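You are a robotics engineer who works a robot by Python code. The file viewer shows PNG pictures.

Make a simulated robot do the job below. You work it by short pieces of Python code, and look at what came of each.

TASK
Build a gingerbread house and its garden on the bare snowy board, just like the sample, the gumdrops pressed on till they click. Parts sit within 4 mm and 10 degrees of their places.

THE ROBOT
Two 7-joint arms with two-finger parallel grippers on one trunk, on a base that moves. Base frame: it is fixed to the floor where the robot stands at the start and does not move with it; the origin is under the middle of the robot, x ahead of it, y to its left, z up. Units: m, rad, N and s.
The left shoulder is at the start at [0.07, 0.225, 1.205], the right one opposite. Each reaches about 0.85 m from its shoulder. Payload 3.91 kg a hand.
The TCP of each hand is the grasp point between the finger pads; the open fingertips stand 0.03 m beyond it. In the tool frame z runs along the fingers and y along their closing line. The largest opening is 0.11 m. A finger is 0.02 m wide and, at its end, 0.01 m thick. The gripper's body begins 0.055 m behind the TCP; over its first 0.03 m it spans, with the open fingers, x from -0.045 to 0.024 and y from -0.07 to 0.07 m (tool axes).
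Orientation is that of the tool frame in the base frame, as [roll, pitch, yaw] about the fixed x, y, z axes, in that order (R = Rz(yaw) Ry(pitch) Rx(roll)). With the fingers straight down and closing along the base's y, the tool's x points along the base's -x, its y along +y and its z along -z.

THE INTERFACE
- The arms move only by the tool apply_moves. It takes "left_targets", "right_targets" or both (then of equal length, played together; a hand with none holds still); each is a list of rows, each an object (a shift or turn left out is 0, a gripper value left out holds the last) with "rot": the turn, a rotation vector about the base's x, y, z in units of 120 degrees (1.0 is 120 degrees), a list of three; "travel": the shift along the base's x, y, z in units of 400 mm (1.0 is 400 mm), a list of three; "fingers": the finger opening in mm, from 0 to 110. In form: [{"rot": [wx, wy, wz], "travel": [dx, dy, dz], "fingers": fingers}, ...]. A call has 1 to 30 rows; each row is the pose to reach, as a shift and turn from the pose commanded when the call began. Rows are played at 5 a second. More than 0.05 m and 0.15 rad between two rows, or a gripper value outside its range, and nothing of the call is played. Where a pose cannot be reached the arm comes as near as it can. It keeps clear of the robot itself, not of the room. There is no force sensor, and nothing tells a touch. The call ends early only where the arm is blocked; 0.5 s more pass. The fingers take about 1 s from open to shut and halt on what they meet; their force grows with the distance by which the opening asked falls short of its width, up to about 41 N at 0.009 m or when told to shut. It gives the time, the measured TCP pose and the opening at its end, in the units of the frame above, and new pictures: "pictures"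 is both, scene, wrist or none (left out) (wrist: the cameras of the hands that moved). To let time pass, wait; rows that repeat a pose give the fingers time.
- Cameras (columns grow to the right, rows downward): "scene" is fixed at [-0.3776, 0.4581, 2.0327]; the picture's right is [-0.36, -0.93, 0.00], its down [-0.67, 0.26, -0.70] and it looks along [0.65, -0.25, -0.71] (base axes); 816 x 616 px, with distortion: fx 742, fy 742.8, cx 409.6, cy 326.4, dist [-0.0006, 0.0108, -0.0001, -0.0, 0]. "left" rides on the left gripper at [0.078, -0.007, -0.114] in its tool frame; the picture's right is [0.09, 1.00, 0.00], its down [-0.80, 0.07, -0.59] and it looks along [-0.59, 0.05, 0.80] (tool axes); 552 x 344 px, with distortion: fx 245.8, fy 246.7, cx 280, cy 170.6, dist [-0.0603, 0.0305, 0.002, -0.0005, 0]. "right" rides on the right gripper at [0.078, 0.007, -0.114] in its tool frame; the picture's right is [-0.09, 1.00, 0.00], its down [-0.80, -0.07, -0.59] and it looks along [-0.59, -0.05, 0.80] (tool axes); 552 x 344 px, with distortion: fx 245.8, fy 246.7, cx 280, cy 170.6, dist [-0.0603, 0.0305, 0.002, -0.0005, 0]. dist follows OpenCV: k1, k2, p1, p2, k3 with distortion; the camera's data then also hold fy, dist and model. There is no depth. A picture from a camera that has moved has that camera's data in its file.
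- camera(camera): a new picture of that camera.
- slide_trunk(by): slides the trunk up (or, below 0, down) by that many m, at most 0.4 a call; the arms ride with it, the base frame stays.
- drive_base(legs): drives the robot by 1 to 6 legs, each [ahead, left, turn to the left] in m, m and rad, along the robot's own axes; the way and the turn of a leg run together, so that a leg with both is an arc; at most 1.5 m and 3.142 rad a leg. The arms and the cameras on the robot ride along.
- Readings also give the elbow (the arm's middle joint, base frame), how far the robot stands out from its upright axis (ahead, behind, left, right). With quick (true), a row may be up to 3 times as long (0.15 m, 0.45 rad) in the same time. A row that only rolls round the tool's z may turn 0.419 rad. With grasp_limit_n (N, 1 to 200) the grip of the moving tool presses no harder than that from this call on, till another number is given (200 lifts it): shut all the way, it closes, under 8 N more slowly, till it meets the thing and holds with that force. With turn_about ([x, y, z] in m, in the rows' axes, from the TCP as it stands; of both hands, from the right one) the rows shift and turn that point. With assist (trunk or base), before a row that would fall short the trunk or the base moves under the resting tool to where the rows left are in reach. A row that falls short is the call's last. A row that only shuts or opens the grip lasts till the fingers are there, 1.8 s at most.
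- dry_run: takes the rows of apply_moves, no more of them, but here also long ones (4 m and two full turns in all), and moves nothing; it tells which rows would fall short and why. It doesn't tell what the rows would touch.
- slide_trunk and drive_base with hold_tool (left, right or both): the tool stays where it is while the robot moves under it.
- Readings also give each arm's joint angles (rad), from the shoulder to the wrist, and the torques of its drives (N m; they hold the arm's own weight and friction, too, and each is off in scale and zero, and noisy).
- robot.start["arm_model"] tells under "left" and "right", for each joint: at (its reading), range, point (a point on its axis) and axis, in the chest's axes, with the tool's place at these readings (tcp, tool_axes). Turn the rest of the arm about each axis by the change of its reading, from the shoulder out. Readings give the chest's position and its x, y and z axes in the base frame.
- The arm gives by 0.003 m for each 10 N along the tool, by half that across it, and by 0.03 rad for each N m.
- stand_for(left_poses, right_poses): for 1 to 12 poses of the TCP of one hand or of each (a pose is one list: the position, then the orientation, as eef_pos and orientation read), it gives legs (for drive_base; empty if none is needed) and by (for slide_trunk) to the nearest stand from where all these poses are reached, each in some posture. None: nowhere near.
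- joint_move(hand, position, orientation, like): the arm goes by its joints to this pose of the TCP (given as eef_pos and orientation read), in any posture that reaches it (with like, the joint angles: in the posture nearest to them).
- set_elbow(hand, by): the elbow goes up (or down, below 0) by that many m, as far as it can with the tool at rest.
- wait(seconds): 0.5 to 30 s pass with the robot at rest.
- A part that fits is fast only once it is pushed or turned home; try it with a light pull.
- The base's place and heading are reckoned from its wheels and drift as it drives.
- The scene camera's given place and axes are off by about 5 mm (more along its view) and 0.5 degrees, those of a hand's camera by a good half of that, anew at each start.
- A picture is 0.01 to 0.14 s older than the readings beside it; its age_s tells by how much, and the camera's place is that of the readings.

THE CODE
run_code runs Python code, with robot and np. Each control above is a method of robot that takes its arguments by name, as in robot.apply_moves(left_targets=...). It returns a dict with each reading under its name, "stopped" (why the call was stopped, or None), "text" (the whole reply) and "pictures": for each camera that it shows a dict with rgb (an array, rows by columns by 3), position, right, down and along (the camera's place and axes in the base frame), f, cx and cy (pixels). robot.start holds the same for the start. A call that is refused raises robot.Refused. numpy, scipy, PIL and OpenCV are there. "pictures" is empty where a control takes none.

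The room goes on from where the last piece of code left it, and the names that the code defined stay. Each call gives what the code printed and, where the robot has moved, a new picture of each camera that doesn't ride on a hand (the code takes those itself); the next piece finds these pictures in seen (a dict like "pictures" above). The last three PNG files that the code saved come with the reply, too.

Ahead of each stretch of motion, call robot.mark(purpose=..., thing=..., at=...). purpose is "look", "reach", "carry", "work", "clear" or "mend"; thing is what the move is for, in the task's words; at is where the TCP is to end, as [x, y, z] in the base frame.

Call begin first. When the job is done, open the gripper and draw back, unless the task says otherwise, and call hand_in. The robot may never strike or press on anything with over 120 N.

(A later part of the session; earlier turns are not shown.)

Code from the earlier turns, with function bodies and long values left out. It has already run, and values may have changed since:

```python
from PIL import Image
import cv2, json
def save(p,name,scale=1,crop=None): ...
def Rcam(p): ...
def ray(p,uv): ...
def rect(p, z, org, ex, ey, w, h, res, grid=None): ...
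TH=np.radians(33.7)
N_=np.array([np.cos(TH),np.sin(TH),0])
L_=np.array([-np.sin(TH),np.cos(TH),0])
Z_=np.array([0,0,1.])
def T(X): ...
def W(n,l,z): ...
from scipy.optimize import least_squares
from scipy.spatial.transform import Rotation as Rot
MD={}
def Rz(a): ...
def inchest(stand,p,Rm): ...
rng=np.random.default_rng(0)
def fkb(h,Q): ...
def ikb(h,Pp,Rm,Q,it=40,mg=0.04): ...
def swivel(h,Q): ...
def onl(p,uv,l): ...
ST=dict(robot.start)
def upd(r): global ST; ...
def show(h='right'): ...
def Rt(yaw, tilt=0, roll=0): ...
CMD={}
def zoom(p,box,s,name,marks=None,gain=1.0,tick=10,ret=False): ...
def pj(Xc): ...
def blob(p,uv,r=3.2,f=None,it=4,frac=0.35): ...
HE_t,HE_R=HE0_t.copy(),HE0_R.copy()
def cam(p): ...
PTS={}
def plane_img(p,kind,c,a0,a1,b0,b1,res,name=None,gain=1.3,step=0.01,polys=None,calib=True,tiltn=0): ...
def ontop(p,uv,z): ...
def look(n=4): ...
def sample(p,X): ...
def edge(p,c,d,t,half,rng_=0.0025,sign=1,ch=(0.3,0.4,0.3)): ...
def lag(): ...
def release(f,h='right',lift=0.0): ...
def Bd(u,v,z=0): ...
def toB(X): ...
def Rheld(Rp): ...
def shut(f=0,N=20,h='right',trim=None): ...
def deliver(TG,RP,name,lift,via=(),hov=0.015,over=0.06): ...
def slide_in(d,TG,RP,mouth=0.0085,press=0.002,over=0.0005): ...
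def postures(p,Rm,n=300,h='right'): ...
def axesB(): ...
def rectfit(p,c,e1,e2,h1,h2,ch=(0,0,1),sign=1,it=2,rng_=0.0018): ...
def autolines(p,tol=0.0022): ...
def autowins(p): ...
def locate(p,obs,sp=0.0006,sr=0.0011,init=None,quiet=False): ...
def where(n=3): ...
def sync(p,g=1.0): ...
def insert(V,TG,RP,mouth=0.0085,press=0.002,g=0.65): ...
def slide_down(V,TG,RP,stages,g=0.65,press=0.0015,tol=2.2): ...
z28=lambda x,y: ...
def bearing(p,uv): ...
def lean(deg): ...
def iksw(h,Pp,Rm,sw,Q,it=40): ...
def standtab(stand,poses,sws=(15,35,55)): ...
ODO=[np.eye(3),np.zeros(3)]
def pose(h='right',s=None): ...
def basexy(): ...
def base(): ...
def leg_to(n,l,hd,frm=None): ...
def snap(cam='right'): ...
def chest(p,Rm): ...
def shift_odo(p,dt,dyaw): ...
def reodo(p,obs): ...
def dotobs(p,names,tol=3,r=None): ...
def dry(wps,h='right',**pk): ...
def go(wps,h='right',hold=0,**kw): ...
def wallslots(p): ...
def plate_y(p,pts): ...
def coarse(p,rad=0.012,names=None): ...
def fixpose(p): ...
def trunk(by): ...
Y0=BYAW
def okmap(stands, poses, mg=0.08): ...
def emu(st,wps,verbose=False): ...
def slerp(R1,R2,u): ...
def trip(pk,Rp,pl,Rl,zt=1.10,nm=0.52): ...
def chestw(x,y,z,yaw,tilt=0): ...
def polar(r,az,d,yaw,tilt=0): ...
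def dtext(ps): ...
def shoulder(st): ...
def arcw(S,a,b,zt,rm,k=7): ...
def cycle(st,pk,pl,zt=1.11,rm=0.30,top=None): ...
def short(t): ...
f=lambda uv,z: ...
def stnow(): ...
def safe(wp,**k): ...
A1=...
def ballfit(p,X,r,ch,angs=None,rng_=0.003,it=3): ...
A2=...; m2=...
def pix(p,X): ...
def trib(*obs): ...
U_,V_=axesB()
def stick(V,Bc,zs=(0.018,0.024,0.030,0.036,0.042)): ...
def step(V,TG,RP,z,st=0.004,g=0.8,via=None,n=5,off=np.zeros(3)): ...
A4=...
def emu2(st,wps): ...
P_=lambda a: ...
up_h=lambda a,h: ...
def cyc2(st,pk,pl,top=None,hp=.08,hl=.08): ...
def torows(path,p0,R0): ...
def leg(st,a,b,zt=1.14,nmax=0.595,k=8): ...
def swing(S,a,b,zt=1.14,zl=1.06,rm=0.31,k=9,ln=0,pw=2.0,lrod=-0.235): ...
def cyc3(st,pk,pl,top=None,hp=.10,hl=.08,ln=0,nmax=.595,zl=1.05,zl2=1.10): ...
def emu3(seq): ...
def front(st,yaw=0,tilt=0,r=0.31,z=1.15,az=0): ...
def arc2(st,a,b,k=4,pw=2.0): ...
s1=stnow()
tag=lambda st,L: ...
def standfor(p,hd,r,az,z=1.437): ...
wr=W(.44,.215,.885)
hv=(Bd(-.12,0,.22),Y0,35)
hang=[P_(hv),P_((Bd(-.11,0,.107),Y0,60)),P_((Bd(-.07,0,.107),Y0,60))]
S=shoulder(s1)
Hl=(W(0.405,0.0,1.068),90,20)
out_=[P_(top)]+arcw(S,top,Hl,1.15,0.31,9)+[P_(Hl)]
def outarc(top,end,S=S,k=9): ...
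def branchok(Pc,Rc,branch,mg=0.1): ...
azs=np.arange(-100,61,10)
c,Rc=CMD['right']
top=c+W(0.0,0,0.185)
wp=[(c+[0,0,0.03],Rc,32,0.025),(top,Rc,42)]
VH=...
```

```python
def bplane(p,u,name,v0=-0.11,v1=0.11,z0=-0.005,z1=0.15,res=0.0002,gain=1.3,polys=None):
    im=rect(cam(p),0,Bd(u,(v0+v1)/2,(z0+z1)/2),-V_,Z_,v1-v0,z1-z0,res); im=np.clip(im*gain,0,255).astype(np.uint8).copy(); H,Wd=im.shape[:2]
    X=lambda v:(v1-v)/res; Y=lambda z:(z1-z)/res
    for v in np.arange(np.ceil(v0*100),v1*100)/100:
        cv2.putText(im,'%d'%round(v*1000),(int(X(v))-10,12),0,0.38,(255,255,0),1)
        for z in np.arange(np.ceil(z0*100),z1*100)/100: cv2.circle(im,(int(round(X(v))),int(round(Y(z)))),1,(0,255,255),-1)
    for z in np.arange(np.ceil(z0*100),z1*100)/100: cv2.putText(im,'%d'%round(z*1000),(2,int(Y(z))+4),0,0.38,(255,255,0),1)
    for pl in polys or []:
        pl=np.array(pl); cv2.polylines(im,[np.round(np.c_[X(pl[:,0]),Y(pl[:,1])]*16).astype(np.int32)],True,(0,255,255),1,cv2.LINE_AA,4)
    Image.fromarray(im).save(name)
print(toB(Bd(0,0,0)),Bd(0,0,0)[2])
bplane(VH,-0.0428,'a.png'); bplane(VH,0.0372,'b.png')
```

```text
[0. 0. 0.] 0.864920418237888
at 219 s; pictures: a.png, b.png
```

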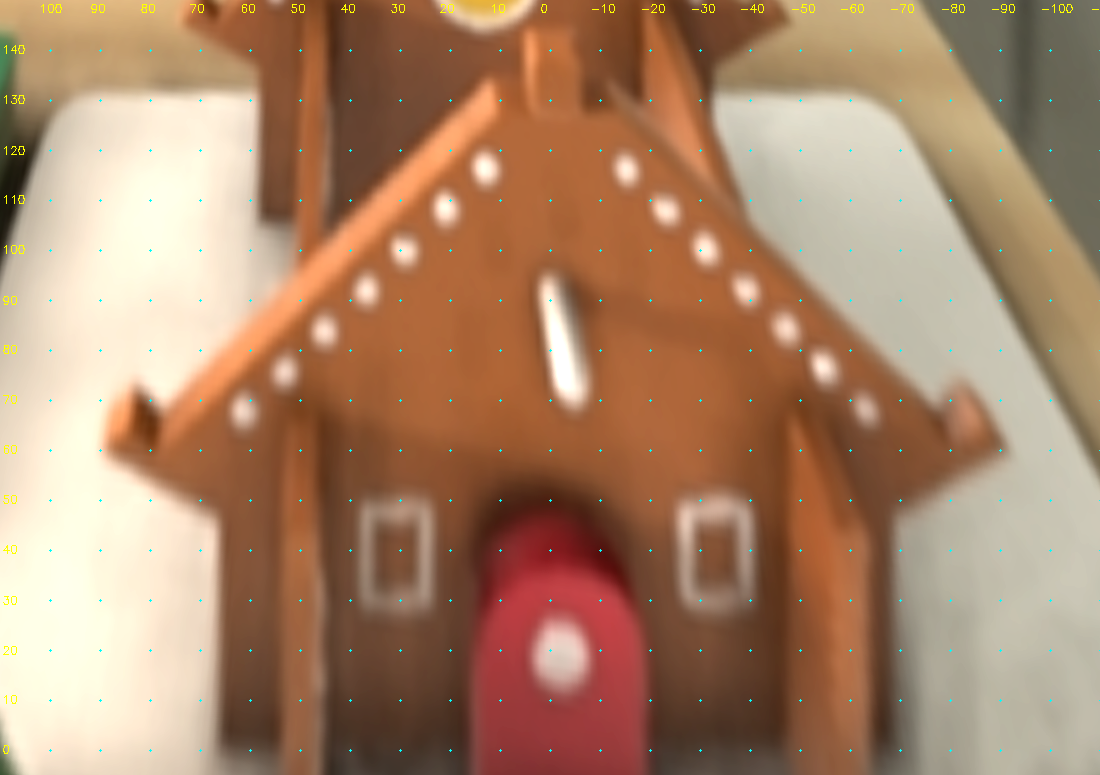

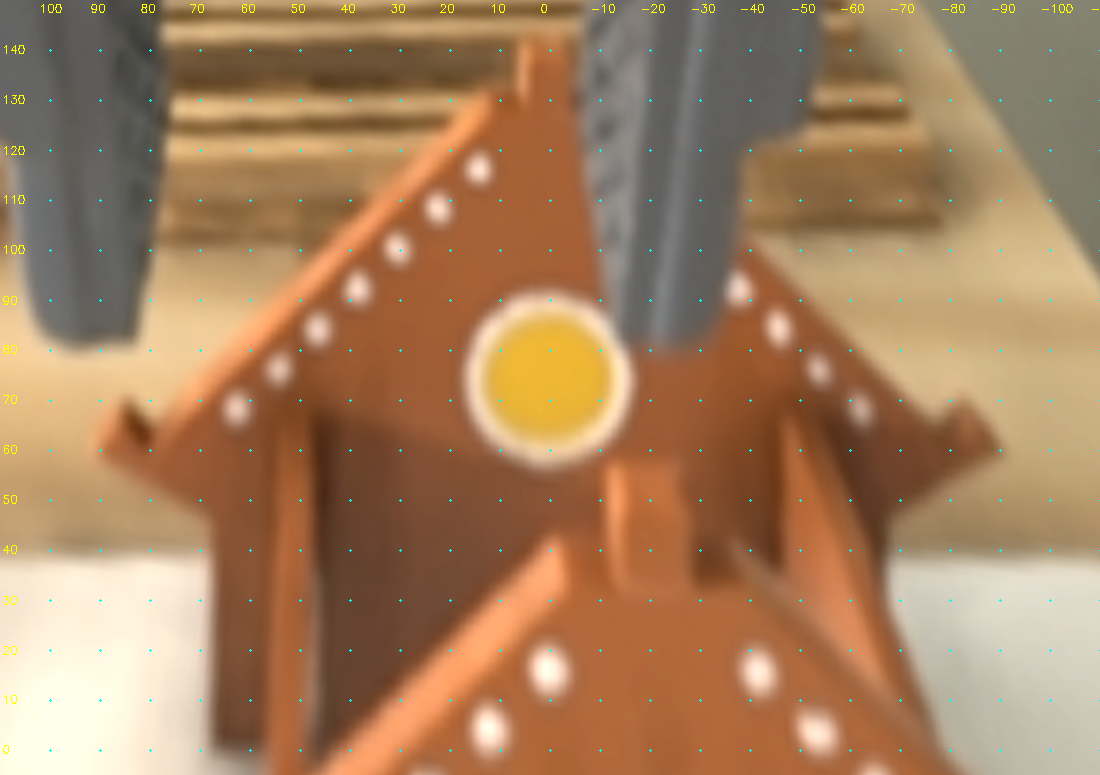

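```python
def onB(p,uv,ax,val):
    o,v=ray(cam(p),uv); ob_=toB(o); vb=toB(o+v)-ob_; return ob_+vb*(val-ob_[ax])/vb[ax]
ICE={}
for g,u,v0 in (('F',-0.0428,-0.0011),('K',0.0372,0.0002)):
    for sg in (1,-1):
        for i in range(7):
            if g=='K' and sg<0 and i<4: continue
            X=Bd(u,v0+sg*(0.014+0.008*i),0.116-0.008*i); b=blob(VH,pix(VH,X),r=3.0); x=onB(VH,b,0,u)
            nm='i%s%s%d'%(g,'L' if sg>0 else 'R',i); ICE[nm]=Bd(*x); print(nm,np.round(x*1000,1),end=' ')
        print()
PTS.update(ICE)
def fkworld(Q):
    A=ODO[0]@Rot.from_matrix(np.array(ST['chest axes']).T).as_matrix(); o=ODO[0]@np.array(ST['chest position'])+ODO[1]
    pp,RR,ps,As=fkb('right',np.atleast_2d(Q)); return o+pp@A.T,A@RR,o+ps@A.T
def jpath(q1,q0=None,n=11):
    q0=np.array(ST['right_joint angles']) if q0 is None else q0
    Q=q0+(q1-q0)*np.linspace(0,1,n)[:,None]; p,Rm,ps=fkworld(Q)
    for a,r,e in zip(p,Rm,ps): print(np.round(T(a),3),'dir',np.round(T(r[:,2]),2),'cam',np.round(T(a+r@HE_t),2),'elbow',np.round(T(e[3]),2))
def lowik(p,Rm,q0=(1.5,0.4,-1.9,2.0,-1.0,-0.5,2.0),n=200):
    pc,Rc=chest(p,Rm); Q=np.array(q0)+rng.normal(0,0.5,(n,7))
    Q,ok=ikb('right',np.tile(pc,(n,1)),np.tile(Rc,(n,1,1)),Q,40,0.12); Q=Q[ok&(Q[:,1]<1.5)]
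    return Q[np.argsort(swivel('right',Q))]
f1=front(s1,20,0,r=0.31); print(T(f1[0]))
Q=lowik(*P_(f1)); print(np.round(np.c_[swivel('right',Q),Q][::max(1,len(Q)//10)],2))
```

```text
iFL0 [-42.8  13.  116.4] iFL1 [-42.8  20.9 108.4] iFL2 [-42.8  29.2  99.9] iFL3 [-42.8  36.8  92. ] iFL4 [-42.8  45.1  83.8] iFL5 [-42.8  53.2  75.7] iFL6 [-42.8  61.4  68. ] 
iFR0 [-42.8 -15.2 116.1] iFR1 [-42.8 -23.1 108.1] iFR2 [-42.8 -31.1 100.3] iFR3 [-42.8 -39.2  92.1] iFR4 [-42.8 -47.2  84.3] iFR5 [-42.8 -54.7  76.7] iFR6 [-42.8 -63.1  68.3] 
iKL0 [ 37.2  14.3 116.3] iKL1 [ 37.2  22.4 108.4] iKL2 [ 37.2  30.5 100.3] iKL3 [37.2 38.5 92.4] iKL4 [37.2 46.5 84.2] iKL5 [37.2 54.3 76.2] iKL6 [37.2 62.7 68.5] 
iKR4 [ 37.2 -45.7  84.4] iKR5 [ 37.2 -53.8  76.1] iKR6 [ 37.2 -62.1  68.4] 
[ 0.589  -0.3467  1.15  ]
[[59.11  2.23  0.84 -2.45  2.2  -1.05  0.14  2.44]
 [63.84  2.15  0.89 -2.35  2.19 -1.12  0.12  2.42]
 [70.04  2.03  0.95 -2.2   2.18 -1.22  0.08  2.39]
 [73.16  1.96  0.98 -2.11  2.18 -1.28  0.06  2.38]
 [74.99  1.92  0.99 -2.06  2.17 -1.3   0.04  2.37]
 [75.83  1.89  0.99 -2.03  2.17 -1.32  0.04  2.37]
 [76.44  1.88  1.   -2.02  2.17 -1.33  0.03  2.37]
 [76.81  1.87  1.   -2.01  2.17 -1.33  0.03  2.36]
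 [77.26  1.86  1.   -1.99  2.17 -1.34  0.03  2.36]
 [77.52  1.85  1.   -1.98  2.17 -1.34  0.03  2.36]
 [77.6   1.85  1.01 -1.98  2.17 -1.35  0.03  2.36]]
at 219 s; pictures: none, as the robot has not moved
```

```python
Q=lowik(*P_(f1),q0=(2.5,0.6,-2.4,2.1,-0.8,0.2,2.4)); print(np.round(np.c_[swivel('right',Q),Q][::max(1,len(Q)//6)],2))
jpath(Q[0]); print()
f2=(W(0.53,-0.15,1.14),40,0)
Q=lowik(*P_(f2)); print(np.round(np.c_[swivel('right',Q),Q][::max(1,len(Q)//6)],2)); jpath(Q[len(Q)//2])
```

```text
[[59.11  2.23  0.84 -2.45  2.2  -1.05  0.14  2.44]
 [59.24  2.22  0.84 -2.44  2.2  -1.05  0.14  2.44]
 [59.52  2.22  0.84 -2.44  2.2  -1.05  0.14  2.44]
 [60.39  2.21  0.85 -2.42  2.2  -1.07  0.14  2.43]
 [63.4   2.16  0.89 -2.36  2.19 -1.12  0.12  2.42]
 [70.64  2.02  0.95 -2.18  2.18 -1.23  0.07  2.39]
 [77.6   1.85  1.01 -1.98  2.17 -1.35  0.03  2.36]]
[ 0.326 -0.753  1.108] dir [ 0.34 -0.02 -0.94] cam [ 0.22 -0.75  1.19] elbow [ 0.32 -0.65  1.62]
[ 0.337 -0.682  1.043] dir [ 0.32  0.16 -0.93] cam [ 0.23 -0.68  1.13] elbow [ 0.3  -0.68  1.57]
[ 0.364 -0.599  0.999] dir [ 0.29  0.34 -0.89] cam [ 0.26 -0.62  1.08] elbow [ 0.29 -0.7   1.52]
[ 0.395 -0.513  0.979] dir [ 0.22  0.51 -0.83] cam [ 0.3  -0.55  1.06] elbow [ 0.3  -0.71  1.48]
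[ 0.426 -0.434  0.979] dir [ 0.12  0.63 -0.77] cam [ 0.34 -0.49  1.06] elbow [ 0.33 -0.71  1.44]
[ 0.45  -0.371  0.994] dir [-0.    0.69 -0.73] cam [ 0.37 -0.45  1.08] elbow [ 0.37 -0.7   1.42]
[ 0.47  -0.327  1.016] dir [-0.13  0.67 -0.73] cam [ 0.41 -0.41  1.1 ] elbow [ 0.41 -0.69  1.41]
[ 0.489 -0.305  1.041] dir [-0.21  0.58 -0.79] cam [ 0.44 -0.39  1.13] elbow [ 0.45 -0.67  1.42]
[ 0.514 -0.303  1.068] dir [-0.22  0.43 -0.88] cam [ 0.47 -0.38  1.17] elbow [ 0.48 -0.64  1.45]
[ 0.548 -0.318  1.102] dir [-0.15  0.23 -0.96] cam [ 0.5  -0.38  1.21] elbow [ 0.5  -0.61  1.5 ]
[ 0.589 -0.347  1.15 ] dir [-0. -0. -1.] cam [ 0.52 -0.39  1.26] elbow [ 0.51 -0.58  1.55]

[[50.33  2.06  0.16 -2.18  2.02 -0.91  0.23  2.88]
 [66.35  1.86  0.27 -1.97  1.99 -1.17  0.13  2.79]
 [71.57  1.78  0.29 -1.9   1.97 -1.25  0.09  2.76]
 [74.84  1.74  0.31 -1.85  1.97 -1.3   0.06  2.75]
 [76.49  1.71  0.31 -1.83  1.96 -1.33  0.05  2.74]
 [77.55  1.7   0.32 -1.81  1.96 -1.34  0.04  2.73]
 [77.86  1.69  0.32 -1.81  1.96 -1.35  0.03  2.73]]
[ 0.326 -0.753  1.108] dir [ 0.34 -0.02 -0.94] cam [ 0.22 -0.75  1.19] elbow [ 0.32 -0.65  1.62]
[ 0.339 -0.676  1.029] dir [ 0.28  0.18 -0.94] cam [ 0.23 -0.68  1.12] elbow [ 0.31 -0.69  1.56]
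[ 0.365 -0.585  0.975] dir [ 0.21  0.38 -0.9 ] cam [ 0.27 -0.61  1.07] elbow [ 0.32 -0.71  1.5 ]
[ 0.396 -0.488  0.948] dir [ 0.11  0.53 -0.84] cam [ 0.31 -0.53  1.04] elbow [ 0.34 -0.71  1.45]
[ 0.425 -0.396  0.946] dir [-0.02  0.63 -0.77] cam [ 0.35 -0.46  1.04] elbow [ 0.38 -0.7   1.4 ]
[ 0.448 -0.317  0.962] dir [-0.16  0.66 -0.74] cam [ 0.39 -0.39  1.06] elbow [ 0.42 -0.67  1.37]
[ 0.465 -0.254  0.989] dir [-0.28  0.61 -0.74] cam [ 0.42 -0.34  1.09] elbow [ 0.47 -0.64  1.36]
[ 0.479 -0.208  1.021] dir [-0.34  0.5  -0.8 ] cam [ 0.45 -0.29  1.12] elbow [ 0.52 -0.59  1.36]
[ 0.493 -0.178  1.056] dir [-0.32  0.34 -0.88] cam [ 0.46 -0.25  1.17] elbow [ 0.56 -0.54  1.39]
[ 0.51  -0.16   1.095] dir [-0.21  0.17 -0.96] cam [ 0.47 -0.22  1.21] elbow [ 0.58 -0.48  1.43]
[ 0.53 -0.15  1.14] dir [ 0.  0. -1.] cam [ 0.47 -0.2   1.25] elbow [ 0.58 -0.42  1.48]
at 219 s; pictures: none, as the robot has not moved
```

```python
def swing(S,a,b,zt=1.14,zl=1.06,rm=0.31,k=9,ln=0,pw=2.0,lrod=-0.235,yp=1.0):
    """round shoulder S from a to b (pos,yaw,tilt); zl on the house side, zt over the nutcracker rod; ln outward lean mid-way; yp shapes the turn"""
    s0=T(S); da,db=T(a[0])-s0,T(b[0])-s0; ra,rb=np.hypot(*da[:2]),np.hypot(*db[:2]); aa,ab=np.arctan2(da[1],da[0]),np.arctan2(db[1],db[0])
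    tv=lambda x:Rot.from_matrix(Rt(x[1],x[2])@Rt(x[1]).T).as_rotvec()
    hs,ts=(a,b) if aa<ab else (b,a); lh,lt=T(hs[0])[1],T(ts[0])[1]
    out=[]
    for i in range(1,k+1):
        u=i/(k+1); an=aa+(ab-aa)*u; first=an*aa>0; e,re_,x=(aa,ra,a) if first else (ab,rb,b)
        s=abs(an/e); r=rm+(re_-rm)*s**pw; l=s0[1]+r*np.sin(an)
        z=np.interp(l,[lh,lh+0.14,lrod-0.19,lrod-0.07,lrod+0.07,max(lt,lrod+0.08)],[hs[0][2],zl,zl,zt,zt,ts[0][2]])
        rad=N_*np.cos(an)+L_*np.sin(an); lv=np.cross(rad,Z_)*np.radians(ln)
        w=s**2; out.append((W(s0[0]+r*np.cos(an),l,z),Rot.from_rotvec(lv*(1-w)+tv(x)*w).as_matrix()@Rt(a[1]+(b[1]-a[1])*u**yp)))
    return out
def search(a,b,f,pre=(),post=(),grid=None,stop=3):
    S=shoulder(stnow()); good=[]
    for kw in grid:
        wp=list(pre)+[(p,Rm,f) for p,Rm in swing(S,a,b,**kw)+[P_(b)]]+list(post)
        n,tx=dry(wp); r=short(tx); print(kw,n,r)
        if r=='OK': good.append((kw,wp))
        if len(good)>=stop: break
    return good
E=(W(0.47,-0.03,1.04),64,30); a=(CMD['right'][0],Y0,20)
grid=[dict(zl=zl,ln=ln,rm=rm,yp=yp,zt=1.13) for ln in (10,20,0) for zl in (1.11,1.06) for rm in (0.30,) for yp in (1,0.5)]
good=search(a,E,42,grid=grid,stop=20)
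```

```text
{'zl': 1.11, 'ln': 10, 'rm': 0.3, 'yp': 1, 'zt': 1.13} 21 OK
{'zl': 1.11, 'ln': 10, 'rm': 0.3, 'yp': 0.5, 'zt': 1.13} 22 OK
{'zl': 1.06, 'ln': 10, 'rm': 0.3, 'yp': 1, 'zt': 1.13} 22 OK
{'zl': 1.06, 'ln': 10, 'rm': 0.3, 'yp': 0.5, 'zt': 1.13} 22 OK
{'zl': 1.11, 'ln': 20, 'rm': 0.3, 'yp': 1, 'zt': 1.13} 21 OK
{'zl': 1.11, 'ln': 20, 'rm': 0.3, 'yp': 0.5, 'zt': 1.13} 22 OK
{'zl': 1.06, 'ln': 20, 'rm': 0.3, 'yp': 1, 'zt': 1.13} 22 OK
{'zl': 1.06, 'ln': 20, 'rm': 0.3, 'yp': 0.5, 'zt': 1.13} 23 OK
{'zl': 1.11, 'ln': 0, 'rm': 0.3, 'yp': 1, 'zt': 1.13} 21 OK
{'zl': 1.11, 'ln': 0, 'rm': 0.3, 'yp': 0.5, 'zt': 1.13} 22 17,18,19,20,21,22 joint 1, 2 at it 0.031 m 
{'zl': 1.06, 'ln': 0, 'rm': 0.3, 'yp': 1, 'zt': 1.13} 22 OK
{'zl': 1.06, 'ln': 0, 'rm': 0.3, 'yp': 0.5, 'zt': 1.13} 22 OK
at 219 s; pictures: scene
```

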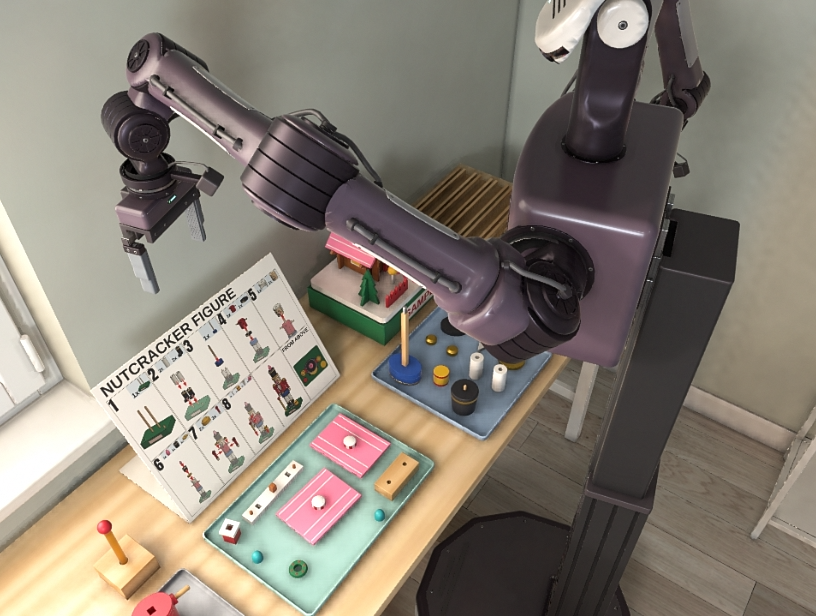

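```python
wp=good[0][1]
for w in wp: print(np.round(T(w[0]),3))
robot.mark(purpose='reach',thing='wreath',at=W(.43,.205,.88).tolist())
go(wp); lag(); show(); A6=look(6); save(A6,'a.png',2)
```

```text
[ 0.41  -0.718  1.108]
[ 0.477 -0.668  1.109]
[ 0.529 -0.607  1.11 ]
[ 0.564 -0.537  1.11 ]
[ 0.583 -0.462  1.11 ]
[ 0.586 -0.385  1.117]
[ 0.58  -0.306  1.13 ]
[ 0.563 -0.221  1.13 ]
[ 0.529 -0.128  1.105]
[ 0.47 -0.03  1.04]
true-cmd mm [ 2.6  1.8 -0.1] deg [-0.04  0.12  0.24] w 0.042 t 225.7 tq [13.43, -1.19, 7.58, 3.21, 0.93, -0.14, -0.06]
right t=225.7 nlz [ 0.4729 -0.028   1.0389] rpy [  0.03 -29.85  64.16] w 0.042 q [ 1.22  0.23 -1.86  1.92 -0.84 -0.77  2.07] trunk 1.4387
at 226 s; pictures: scene, a.png
```

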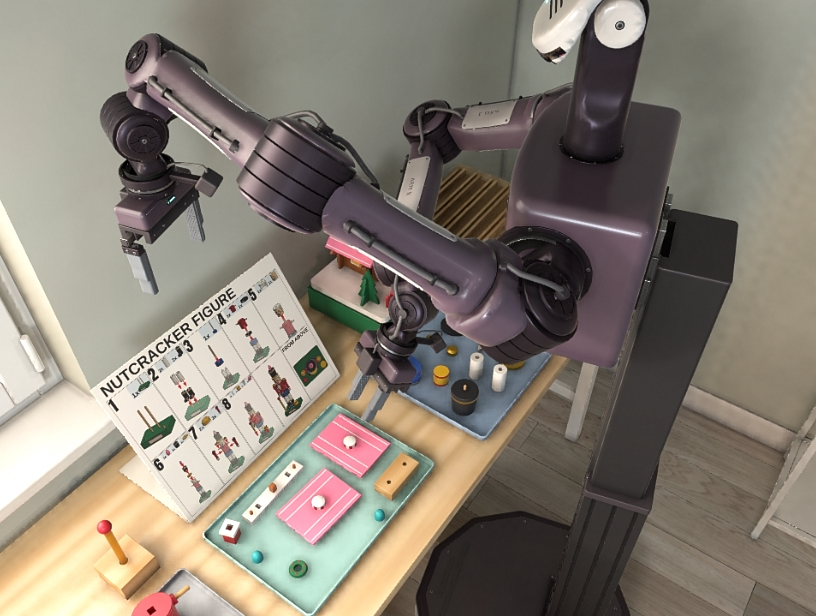

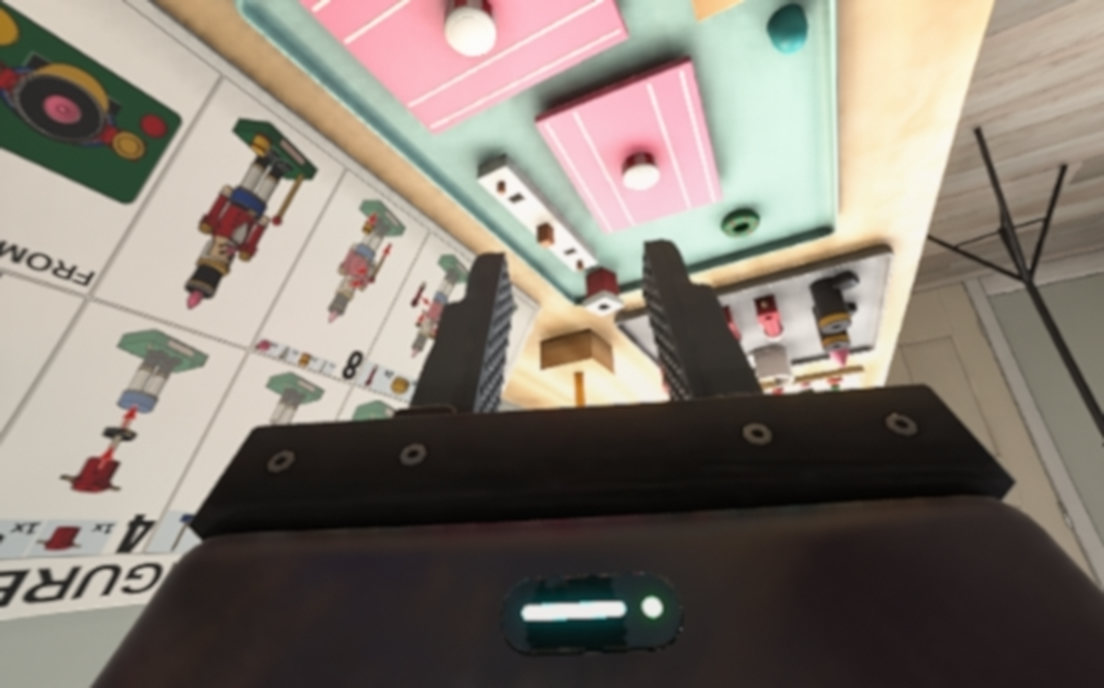

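```python
for uv in [(489,64),(531.5,83),(465,119)]: print('foot',np.round(ontop(A6,uv,0.0),3))
print('A1 feet',[np.round(ontop(A1,uv,0.0),3) for uv in [(366,156.5),(389,178)]])
m6=zoom(A6,(225,15,400,165),6,'a.png')
plane_img(A6,'z',0.866,0.30,-0.10,0.34,0.64,0.00036,'b.png',gain=1.0,step=0.02)
```

```text
foot [-0.188  1.422  0.   ]
foot [-0.472  1.787  0.   ]
foot [-0.128  2.043  0.   ]
A1 feet [array([-0.193,  1.422,  0.   ]), array([-0.475,  1.776,  0.   ])]
at 226 s; pictures: a.png, b.png
```

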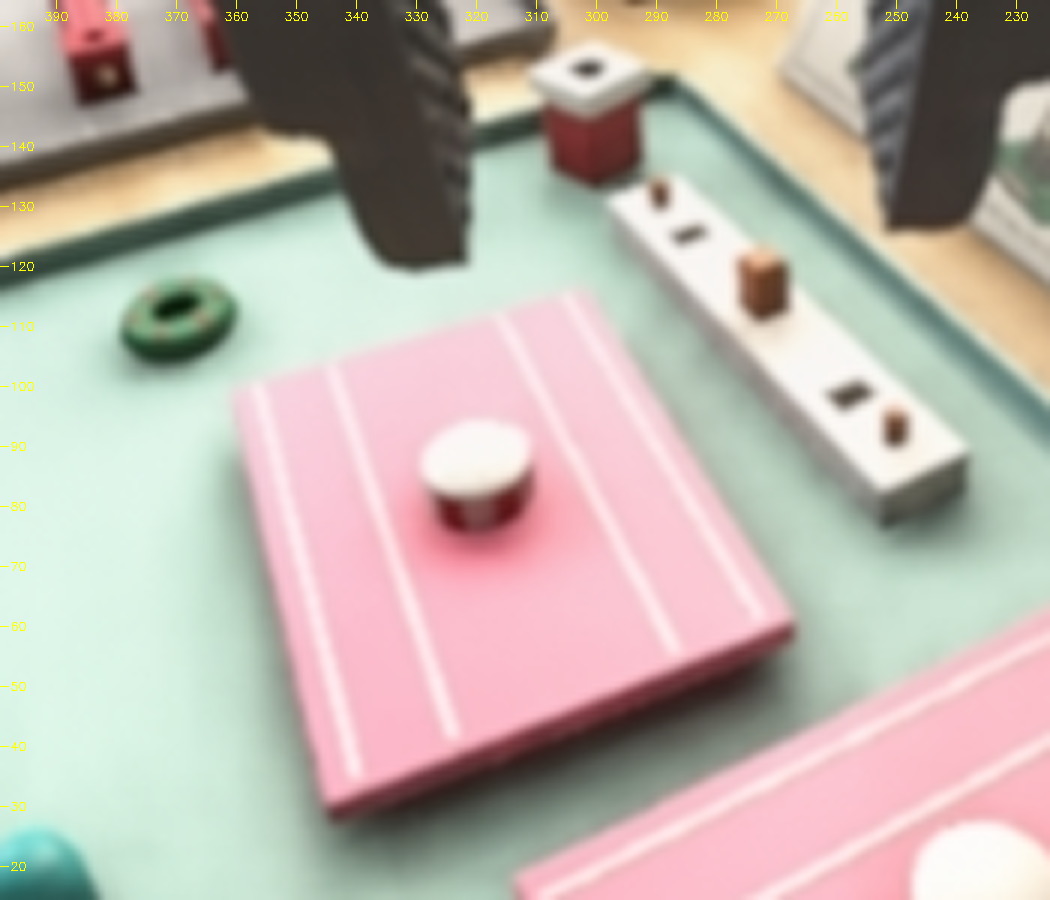

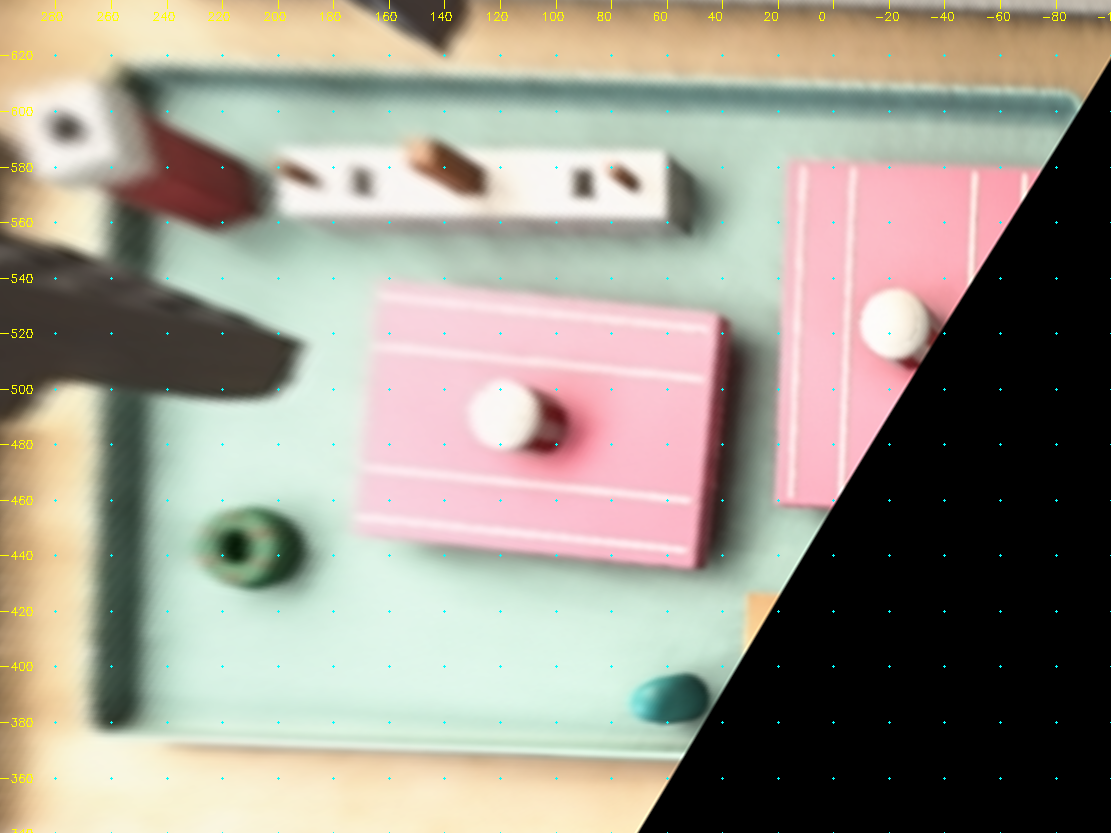

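```python
for a_,b_ in (((404,712),(422,825)),((753,695),(746,803))):
    X=ontop(A2,m2(*a_),0.8756); print('block foot',np.round(X,4),np.round(onl(cam(A2),m2(*b_),X[1]),4) )
s1=stnow(); print(np.round(s1,3))
wr=W(.443,.2195,.858); pkp=lambda yaw,t:(wr-Rt(yaw,t)@np.array([0.004,0,0.027]),yaw,t)
E_=(CMD['right'][0],64,30)
for sW in [(.165,.02,13,1.437),(.15,.03,15,1.437),(.14,.0,20,1.437)]:
    pk=pkp(66,30); print(sW,short(emu3(tag(sW,[P_(up_h(pk,.08)),P_(pk)]))))
sW=(.15,.03,15,1.437)
for s2 in [(.165,-.212,13,1.437),(.165,-.16,14,1.437),(.15,-.12,15,1.437),(.12,-.16,15,1.437),(.15,-.12,8,1.437)]:
  for yw,tl in ((178,-60),(178,-50)):
    S2_=shoulder(s2); hv=(Bd(-.10,0,.21),yw,-35)
    pc,Rc=inchest(sW,*P_(up_h(pk,.15))); Rb=Rz(TH+np.radians(s2[2])); e2=(W(s2[0],s2[1],s2[3])+Rb@(pc+[0.006,0,0]),66+s2[2]-sW[2],30)
    seq=tag(sW,[P_(up_h(pk,.08)),P_(pk),P_(up_h(pk,.15))])+tag(s2,swing(S2_,e2,hv,zl=1.11,zt=1.13,rm=.30,ln=5)+[P_(hv),P_((Bd(-.10,0,.107),yw,tl)),P_((Bd(-.07,0,.107),yw,tl))])
    print(s2,yw,tl,len(seq),short(emu3(seq)))
```

```text
block foot [ 0.3836 -0.058   0.8756] [ 0.3834 -0.058   0.8536]
block foot [ 0.4227 -0.0596  0.8756] [ 0.4225 -0.0596  0.8548]
[ 0.168 -0.211 12.732  1.439]
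(0.165, 0.02, 13, 1.437) OK
(0.15, 0.03, 15, 1.437) OK
(0.14, 0.0, 20, 1.437) OK
(0.165, -0.212, 13, 1.437) 178 -60 15 14,15 joint 2, 3 at it 0.059 m 
(0.165, -0.212, 13, 1.437) 178 -50 15 14,15 joint 2, 3 at it 0.042 m 
(0.165, -0.16, 14, 1.437) 178 -60 15 14,15 joint 2, 3 at it 0.044 m 
(0.165, -0.16, 14, 1.437) 178 -50 15 14 joint 2, 3 at it 0.022 m 
(0.15, -0.12, 15, 1.437) 178 -60 15 14 joint 2, 3 at it 0.018 m 
(0.15, -0.12, 15, 1.437) 178 -50 15 OK
(0.12, -0.16, 15, 1.437) 178 -60 15 14,15 joint 2, 3 at it 0.028 m 
(0.12, -0.16, 15, 1.437) 178 -50 15 OK
(0.15, -0.12, 8, 1.437) 178 -60 15 OK
(0.15, -0.12, 8, 1.437) 178 -50 15 OK
at 226 s; pictures: scene
```

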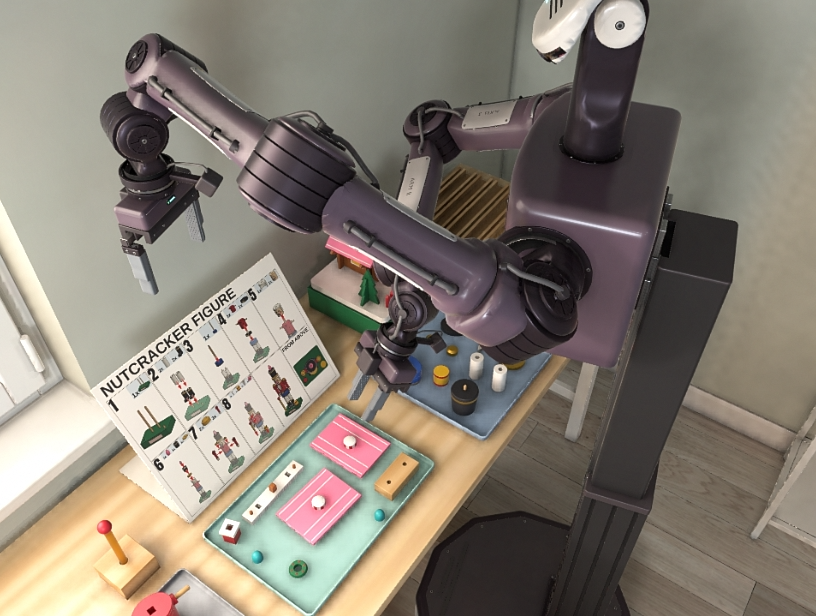

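```python
rA=W(.4865,.1055,.874); rB=W(.5185,-.0275,.874)
gp=lambda X,yaw,t,z=0.025:(X-Rt(yaw,t)@np.array([0,0,z]),yaw,t)
kR=Bd(0,-.0555,.1025); kL=Bd(0,.0555,.1025)
JOBS={'wr40':(pkp(68,40),[(Bd(-.10,0,.21),178,-35),(Bd(-.09,0,.115),178,-50),(Bd(-.068,0,.111),178,-50)]),
 'wr30':(pkp(68,30),[(Bd(-.10,0,.21),178,-35),(Bd(-.10,0,.11),178,-60),(Bd(-.07,0,.107),178,-60)]),
 'B>R':(gp(rB,268,-35),[up_h(gp(kR,88,10),.11),gp(kR,88,10)]),
 'B>R0':(gp(rB,88,0),[up_h(gp(kR,88,45),.11),gp(kR,88,45)]),
 'A>R':(gp(rA,175,-35),[up_h(gp(kR,88,10),.11),gp(kR,88,10)]),
 'B>L':(gp(rB,88,20),[up_h(gp(kL,88,-25),.11),gp(kL,88,-25)]),
 'A>L':(gp(rA,175,0),[up_h(gp(kL,88,-45),.11),gp(kL,88,-45)])}
def job(st,pk,pls):
    S2_=shoulder(st); h=up_h(pk,.13); mid=((CMD['right'][0]+h[0])/2,(64+pk[1])/2,(30+pk[2])/2)
    pc,Rc=chest(*CMD['right']); Rb=Rz(TH+np.radians(st[2])); e=W(st[0],st[1],st[3])+Rb@(pc+[0.006,0,0])
    mid=((e+h[0])/2,(64+st[2]-13+pk[1])/2,(30+pk[2])/2)
    seq=tag(st,[P_(mid),P_(h),P_(pk),P_(h)]+swing(S2_,h,pls[0],zl=1.11,zt=1.13,rm=max(.30,.585-T(S2_)[0]),ln=5,k=8)+[P_(x) for x in pls])
    return short(emu3(seq))
for st in [(.15,-.05,12,1.40),(.15,-.08,15,1.40),(.15,-.08,15,1.437),(.15,-.12,12,1.41),(.12,-.06,18,1.39)]:
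    print(st,np.round(T(shoulder(st)),3))
    for k,v in JOBS.items(): print('   ',k,job(st,*v))
```

```text
(0.15, -0.05, 12, 1.4) [ 0.266 -0.255  1.4  ]
    wr40 10,11,12,13,14,15 joint 3, 5 at it 0.101 m 
    wr30 10,11,12,13,14,15 joint 3, 5 at it 0.101 m 
    B>R 9,10,11,12,13,14 joint 3, 5 at it 0.039 m 
    B>R0 13,14 joint 1 at its e 0.132 m 
    A>R 2,3,4,10,11,12,13,14 the arm would me 0.008 m 
    B>L 9,10,11,12,13,14 joint 3, 5 at it 0.025 m 
    A>L 10,11,12,13,14 joint 3, 5 at it 0.063 m 
(0.15, -0.08, 15, 1.4) [ 0.277 -0.279  1.4  ]
    wr40 9,10,11,12,13,14,15 joint 3, 5 at it 0.018 m 
    wr30 9,10,11,12,13,14,15 joint 3, 5 at it 0.02 m a
    B>R 9,10,11,12,13,14 joint 3, 5 at it 0.059 m 
    B>R0 9,10,11,12,13,14 joint 3, 5 at it 0.057 m 
    A>R 2,3,4,9,10,11,12,13,14 the arm would me 0.009 m 
    B>L 9,10,11,12,13,14 joint 3, 5 at it 0.043 m 
    A>L 10,11,12,13,14 joint 3, 5 at it 0.084 m 
(0.15, -0.08, 15, 1.437) [ 0.277 -0.279  1.437]
    wr40 OK
    wr30 OK
    B>R 14 joint 3 at its e 0.074 m 
    B>R0 12,13,14 joint 5 at its e 0.036 m 
    A>R 2,3,4,14 the arm would me 0.006 m 
    B>L OK
    A>L OK
(0.15, -0.12, 12, 1.41) [ 0.266 -0.325  1.41 ]
    wr40 OK
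    wr30 3 the arm would me 0.011 m 
    B>R OK
    B>R0 13,14 joint 1 at its e 0.062 m 
    A>R 2,3,4,5 the arm would me 0.023 m 
    B>L 10,11,12,13,14 joint 5 at its e 0.054 m 
    A>L 3,10,11,12,13,14 the arm would me 0.022 m 
(0.12, -0.06, 18, 1.39) [ 0.257 -0.252  1.39 ]
    wr40 9,10,11,12,13,14,15 joint 3, 5 at it 0.039 m 
    wr30 9,10,11,12,13,14,15 joint 3, 5 at it 0.039 m 
    B>R 8,9,10,11,12,13,14 joint 3, 5 at it 0.013 m 
    B>R0 8,9,10,11,12,13,14 joint 3, 5 at it 0.009 m 
    A>R 9,10,11,12,13,14 joint 3, 5 at it 0.034 m 
    B>L 9,10,11,12,13,14 joint 3, 5 at it 0.074 m 
    A>L 9,10,11,12,13,14 joint 3, 5 at it 0.024 m
at 226 s; pictures: scene
```

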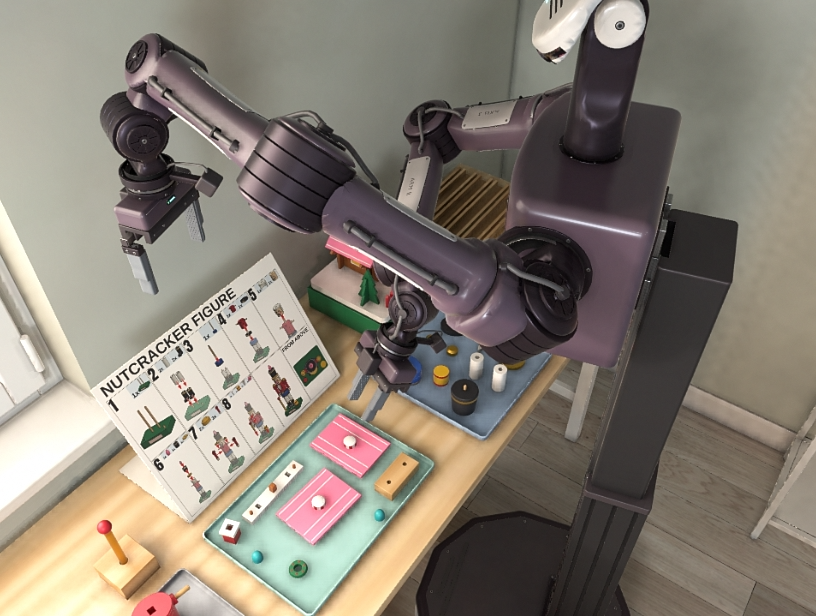

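```python
def inview(p,X,m=3,vmax=200):
    q=cam(p); X=np.atleast_2d(X); Xc=(X-q['position'])@Rcam(q); uv=pj(Xc)
    return (Xc[:,2]>0.02)&(np.abs(Xc[:,0]/Xc[:,2])<1.2)&(uv[:,0]>m)&(uv[:,0]<551-m)&(uv[:,1]>m)&(uv[:,1]<vmax)
def ridgeline(p,c,d,t,half=0.006,rng_=0.004):
    "offset along d of a white stripe on pink"
    s=np.arange(-rng_,rng_,0.0001); w=np.linspace(-half,half,13)
    g=sample(p,c+s[:,None,None]*d+w[None,:,None]*t)[...,1].mean(1); g=g-np.linspace(g[:4].mean(),g[-4:].mean(),len(s))
    ww=np.clip(g-0.45*g.max(),0,None); return (ww*s).sum()/ww.sum(),g.max()
RS=[-0.0408,-0.0224,0.0224,0.0408]; RH=0.0622
def roofobs(p,c,e1,e2,rng_=0.004):
    "measured points on the stripes and end edges of a roof with top centre c, long axis e1: list of (a,b,kind,offset)"
    out=[]; pink=lambda m:(m[0]>m[1]*1.06)&(m[0]>90)&(m[2]>m[1]*0.95)
    for b in RS:
        for a in (-0.048,-0.028,0.028,0.048):
            X=c+a*e1+b*e2; box=np.array([X+i*0.007*e1+j*0.0038*e2 for i in (-1,0,1) for j in (-1,1)])
            if not inview(p,box).all() or not all(pink(m) for m in sample(p,box)): continue
            o,h=ridgeline(p,X,e2,e1,rng_=rng_)
            if h>8: out.append((a,b,1,o))
    for sg in (1,-1):
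        for b in (-0.032,-0.011,0.011,0.032):
            X=c+sg*RH*e1+b*e2; box=np.array([X+i*0.004*e1+j*0.005*e2 for i in (-1,1) for j in (-1,1)])
            if not inview(p,box).all() or not all(pink(m) for m in sample(p,np.array([X-sg*0.004*e1+j*0.005*e2 for j in (-1,1)]))): continue
            near=(cam(p)['position']-X)@e1*sg>0
            o=edge(p,X,sg*e1,e2,0.004,rng_,-1,(1,0,0) if near else (1,-1,0))
            out.append((sg*RH,b,0,o*sg))
    return out
def rooffit(p,c,ang,it=3,rng_=0.004,verbose=True):
    c=np.array(c,float)
    for k in range(it):
        e1=N_*np.cos(np.radians(ang))+L_*np.sin(np.radians(ang)); e2=np.cross(Z_,e1); o=roofobs(p,c,e1,e2,rng_ if k==0 else 0.003)
        A=np.array([[0,1,a] if kd else [1,0,-b] for a,b,kd,_ in o]); y=np.array([x[3] for x in o])
        x=least_squares(lambda x:np.r_[(A@x-y)*1000,x*1e-2],np.zeros(3),loss='soft_l1',f_scale=0.3).x
        c=c+x[0]*e1+x[1]*e2; ang+=np.degrees(x[2])
    if verbose: print('roof',np.round(T(c),4),'ang %.2f'%ang,[(int(a*1000),int(b*1000),round(float(r)*1000,1)) for (a,b,_,_),r in zip(o,y-A@x)])
    return c,ang
ZR=0.8663
for p in (A1,A6,A4):
    rooffit(p,W(.4865,.1055,ZR),85); rooffit(p,W(.5185,-.0275,ZR),-2)
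```

```text
roof [0.4859 0.1074 0.8663] ang 84.59 [(-48, -40, 0.7), (-28, -40, 0.6), (28, -40, 0.2), (48, -40, 0.2), (-48, -22, 0.3), (-28, -22, 0.2), (28, -22, -0.1), (48, -22, -0.1), (-48, 22, -0.4), (-28, 22, -0.6), (-48, 40, -0.7), (-28, 40, -0.8), (62, -32, -0.1), (62, -11, -0.1), (-62, -32, -0.1), (-62, -11, 0.1), (-62, 11, 0.1), (-62, 32, 0.1)]
roof [ 0.5175 -0.0268  0.8663] ang -2.17 [(-48, -22, 0.7), (-28, -22, 0.8), (28, -22, 0.9), (48, -22, 0.8), (-48, 22, -0.2), (-28, 22, -0.0), (28, 22, -0.0), (48, 22, -0.1), (-48, 40, -0.4), (-28, 40, -0.3), (28, 40, -0.3), (48, 40, -0.3), (62, -32, -0.1), (62, -11, -0.1), (62, 11, -0.1), (62, 32, -0.1), (-62, -11, 0.1), (-62, 11, 0.1), (-62, 32, 0.3)]
roof [0.4876 0.1069 0.8663] ang 84.27 [(-48, -40, 0.8), (-28, -40, 0.8), (28, -40, 0.6), (48, -40, 0.7), (-48, -22, 0.5), (-28, -22, 0.5), (28, -22, 0.3), (48, -22, 0.3), (-48, 22, -0.3), (-28, 22, -0.4), (28, 22, -0.4), (48, 22, -0.4), (-48, 40, -0.8), (-28, 40, -0.8), (28, 40, -0.8), (48, 40, -0.8), (62, -32, -0.1), (62, -11, -0.2), (62, 11, -0.3), (62, 32, -0.3), (-62, -32, 0.3), (-62, -11, 0.3), (-62, 11, 0.2), (-62, 32, 0.2)]
roof [ 0.5186 -0.0274  0.8663] ang -1.95 [(48, -22, 1.0), (-28, 22, 0.3), (28, 22, 0.2), (48, 22, 0.1), (-48, 40, -0.1), (-28, 40, -0.2), (28, 40, -0.3), (48, 40, -0.5), (62, -32, -0.1), (62, -11, -0.1), (62, 11, -0.0), (62, 32, 0.2)]
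roof [0.4881 0.1073 0.8663] ang 84.37 [(-48, -40, 0.3), (-28, -40, 0.2), (28, -40, 0.1), (-48, -22, -0.1), (-28, -22, -0.2), (28, -22, -0.2), (-62, -32, 0.3), (-62, -11, -0.0), (-62, 11, -0.2)]
roof [ 0.5198 -0.0268  0.8663] ang -2.07 [(-48, -22, 0.8), (-28, -22, 0.8), (28, -22, 0.9), (-48, 22, -0.0), (-28, 22, 0.0), (28, 22, 0.1), (48, 22, 0.1), (-48, 40, -0.5), (-28, 40, -0.4), (28, 40, -0.4), (48, 40, -0.4), (62, 11, -0.4), (62, 32, -0.4), (-62, -11, 0.2), (-62, 11, 0.2), (-62, 32, 0.2)]
at 226 s; pictures: none, as the robot has not moved
```

```python
RS=[-0.040,-0.022,0.022,0.040]; RH=0.062
ROOFA=(W(.4872,.1072,ZR),84.4); ROOFB=(W(.5186,-.027,ZR),-2.06)
lg=leg_to(0.149,-0.075,15.2); print(lg)
robot.mark(purpose='reach',thing='wreath',at=pkp(68,35)[0].tolist())
upd(robot.drive_base(legs=[lg])); base()
A7=look(6); CMD['right']=A7['tcp']; show(); save(A7,'a.png',2)
cA,aA=rooffit(A7,*ROOFA,rng_=0.008); print(T(cA-ROOFA[0])*1000,aA-ROOFA[1])
```

```text
[0.014613232328525991, 0.1367588745107059, 0.04307696331992861]
right t=227.7 nlz [0.443  0.1245 1.0395] rpy [  0.09 -29.74  66.8 ] w 0.042 q [ 1.22  0.23 -1.86  1.92 -0.84 -0.77  2.07] trunk 1.4377
roof [0.4861 0.1083 0.8663] ang 84.44 [(28, -40, 0.1), (48, -40, 0.1), (28, -22, 0.0), (48, -22, 0.0), (48, 22, -0.1), (48, 40, -0.2), (62, -32, 0.1), (62, -11, -0.0), (62, 11, 0.0), (62, 32, -0.0)]
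[-1.105   1.1395  0.    ] 0.036096686834184766
at 228 s; pictures: scene, a.png
```

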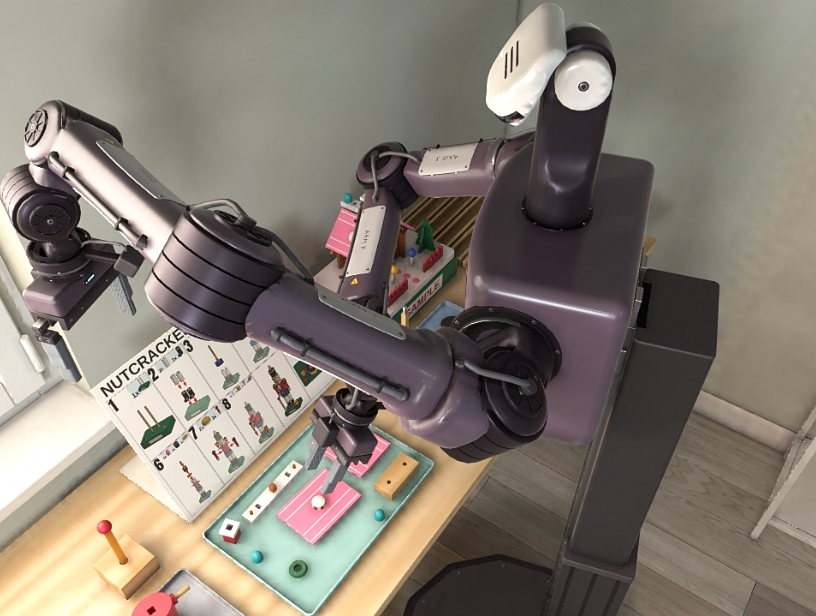

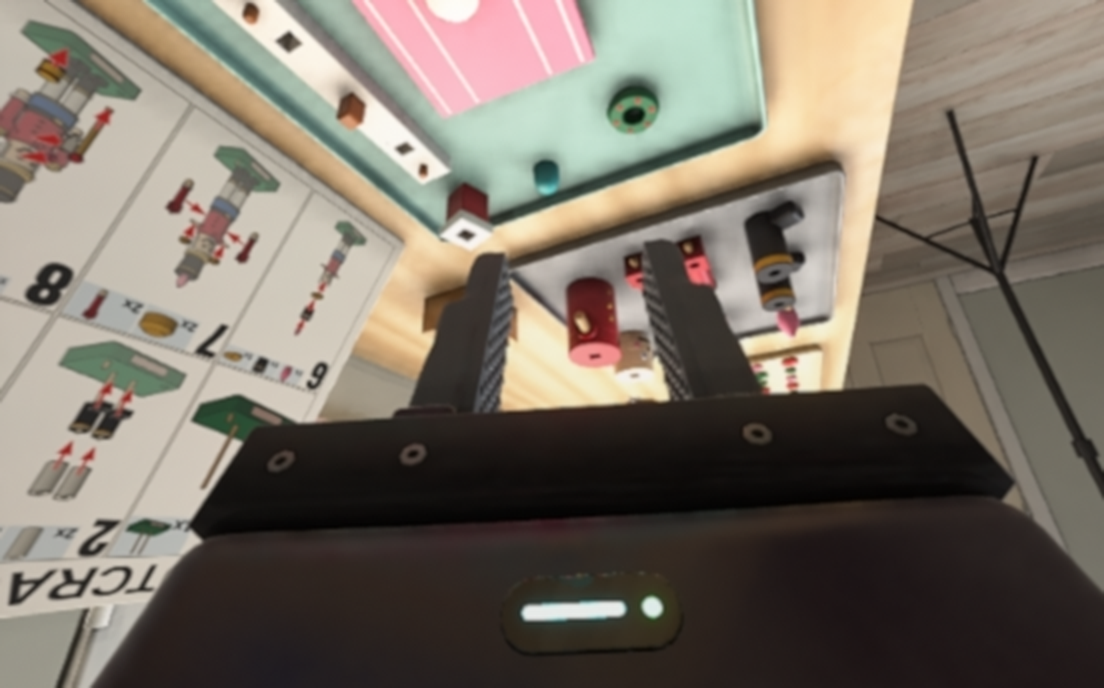

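```python
print(np.round(stnow(),3))
m7=zoom(A7,(215,25,345,130),8,'a.png'); m7b=zoom(A7,(110,0,240,105),8,'b.png')
m6=zoom(A6,(225,15,400,165),6,None)
plane_img(A7,'z',0.863,0.25,0.18,0.41,0.475,0.0001,'c.png',gain=1.3,step=0.01);
```

```text
[ 0.15  -0.071 15.711  1.438]
at 228 s; pictures: a.png, b.png, c.png
```

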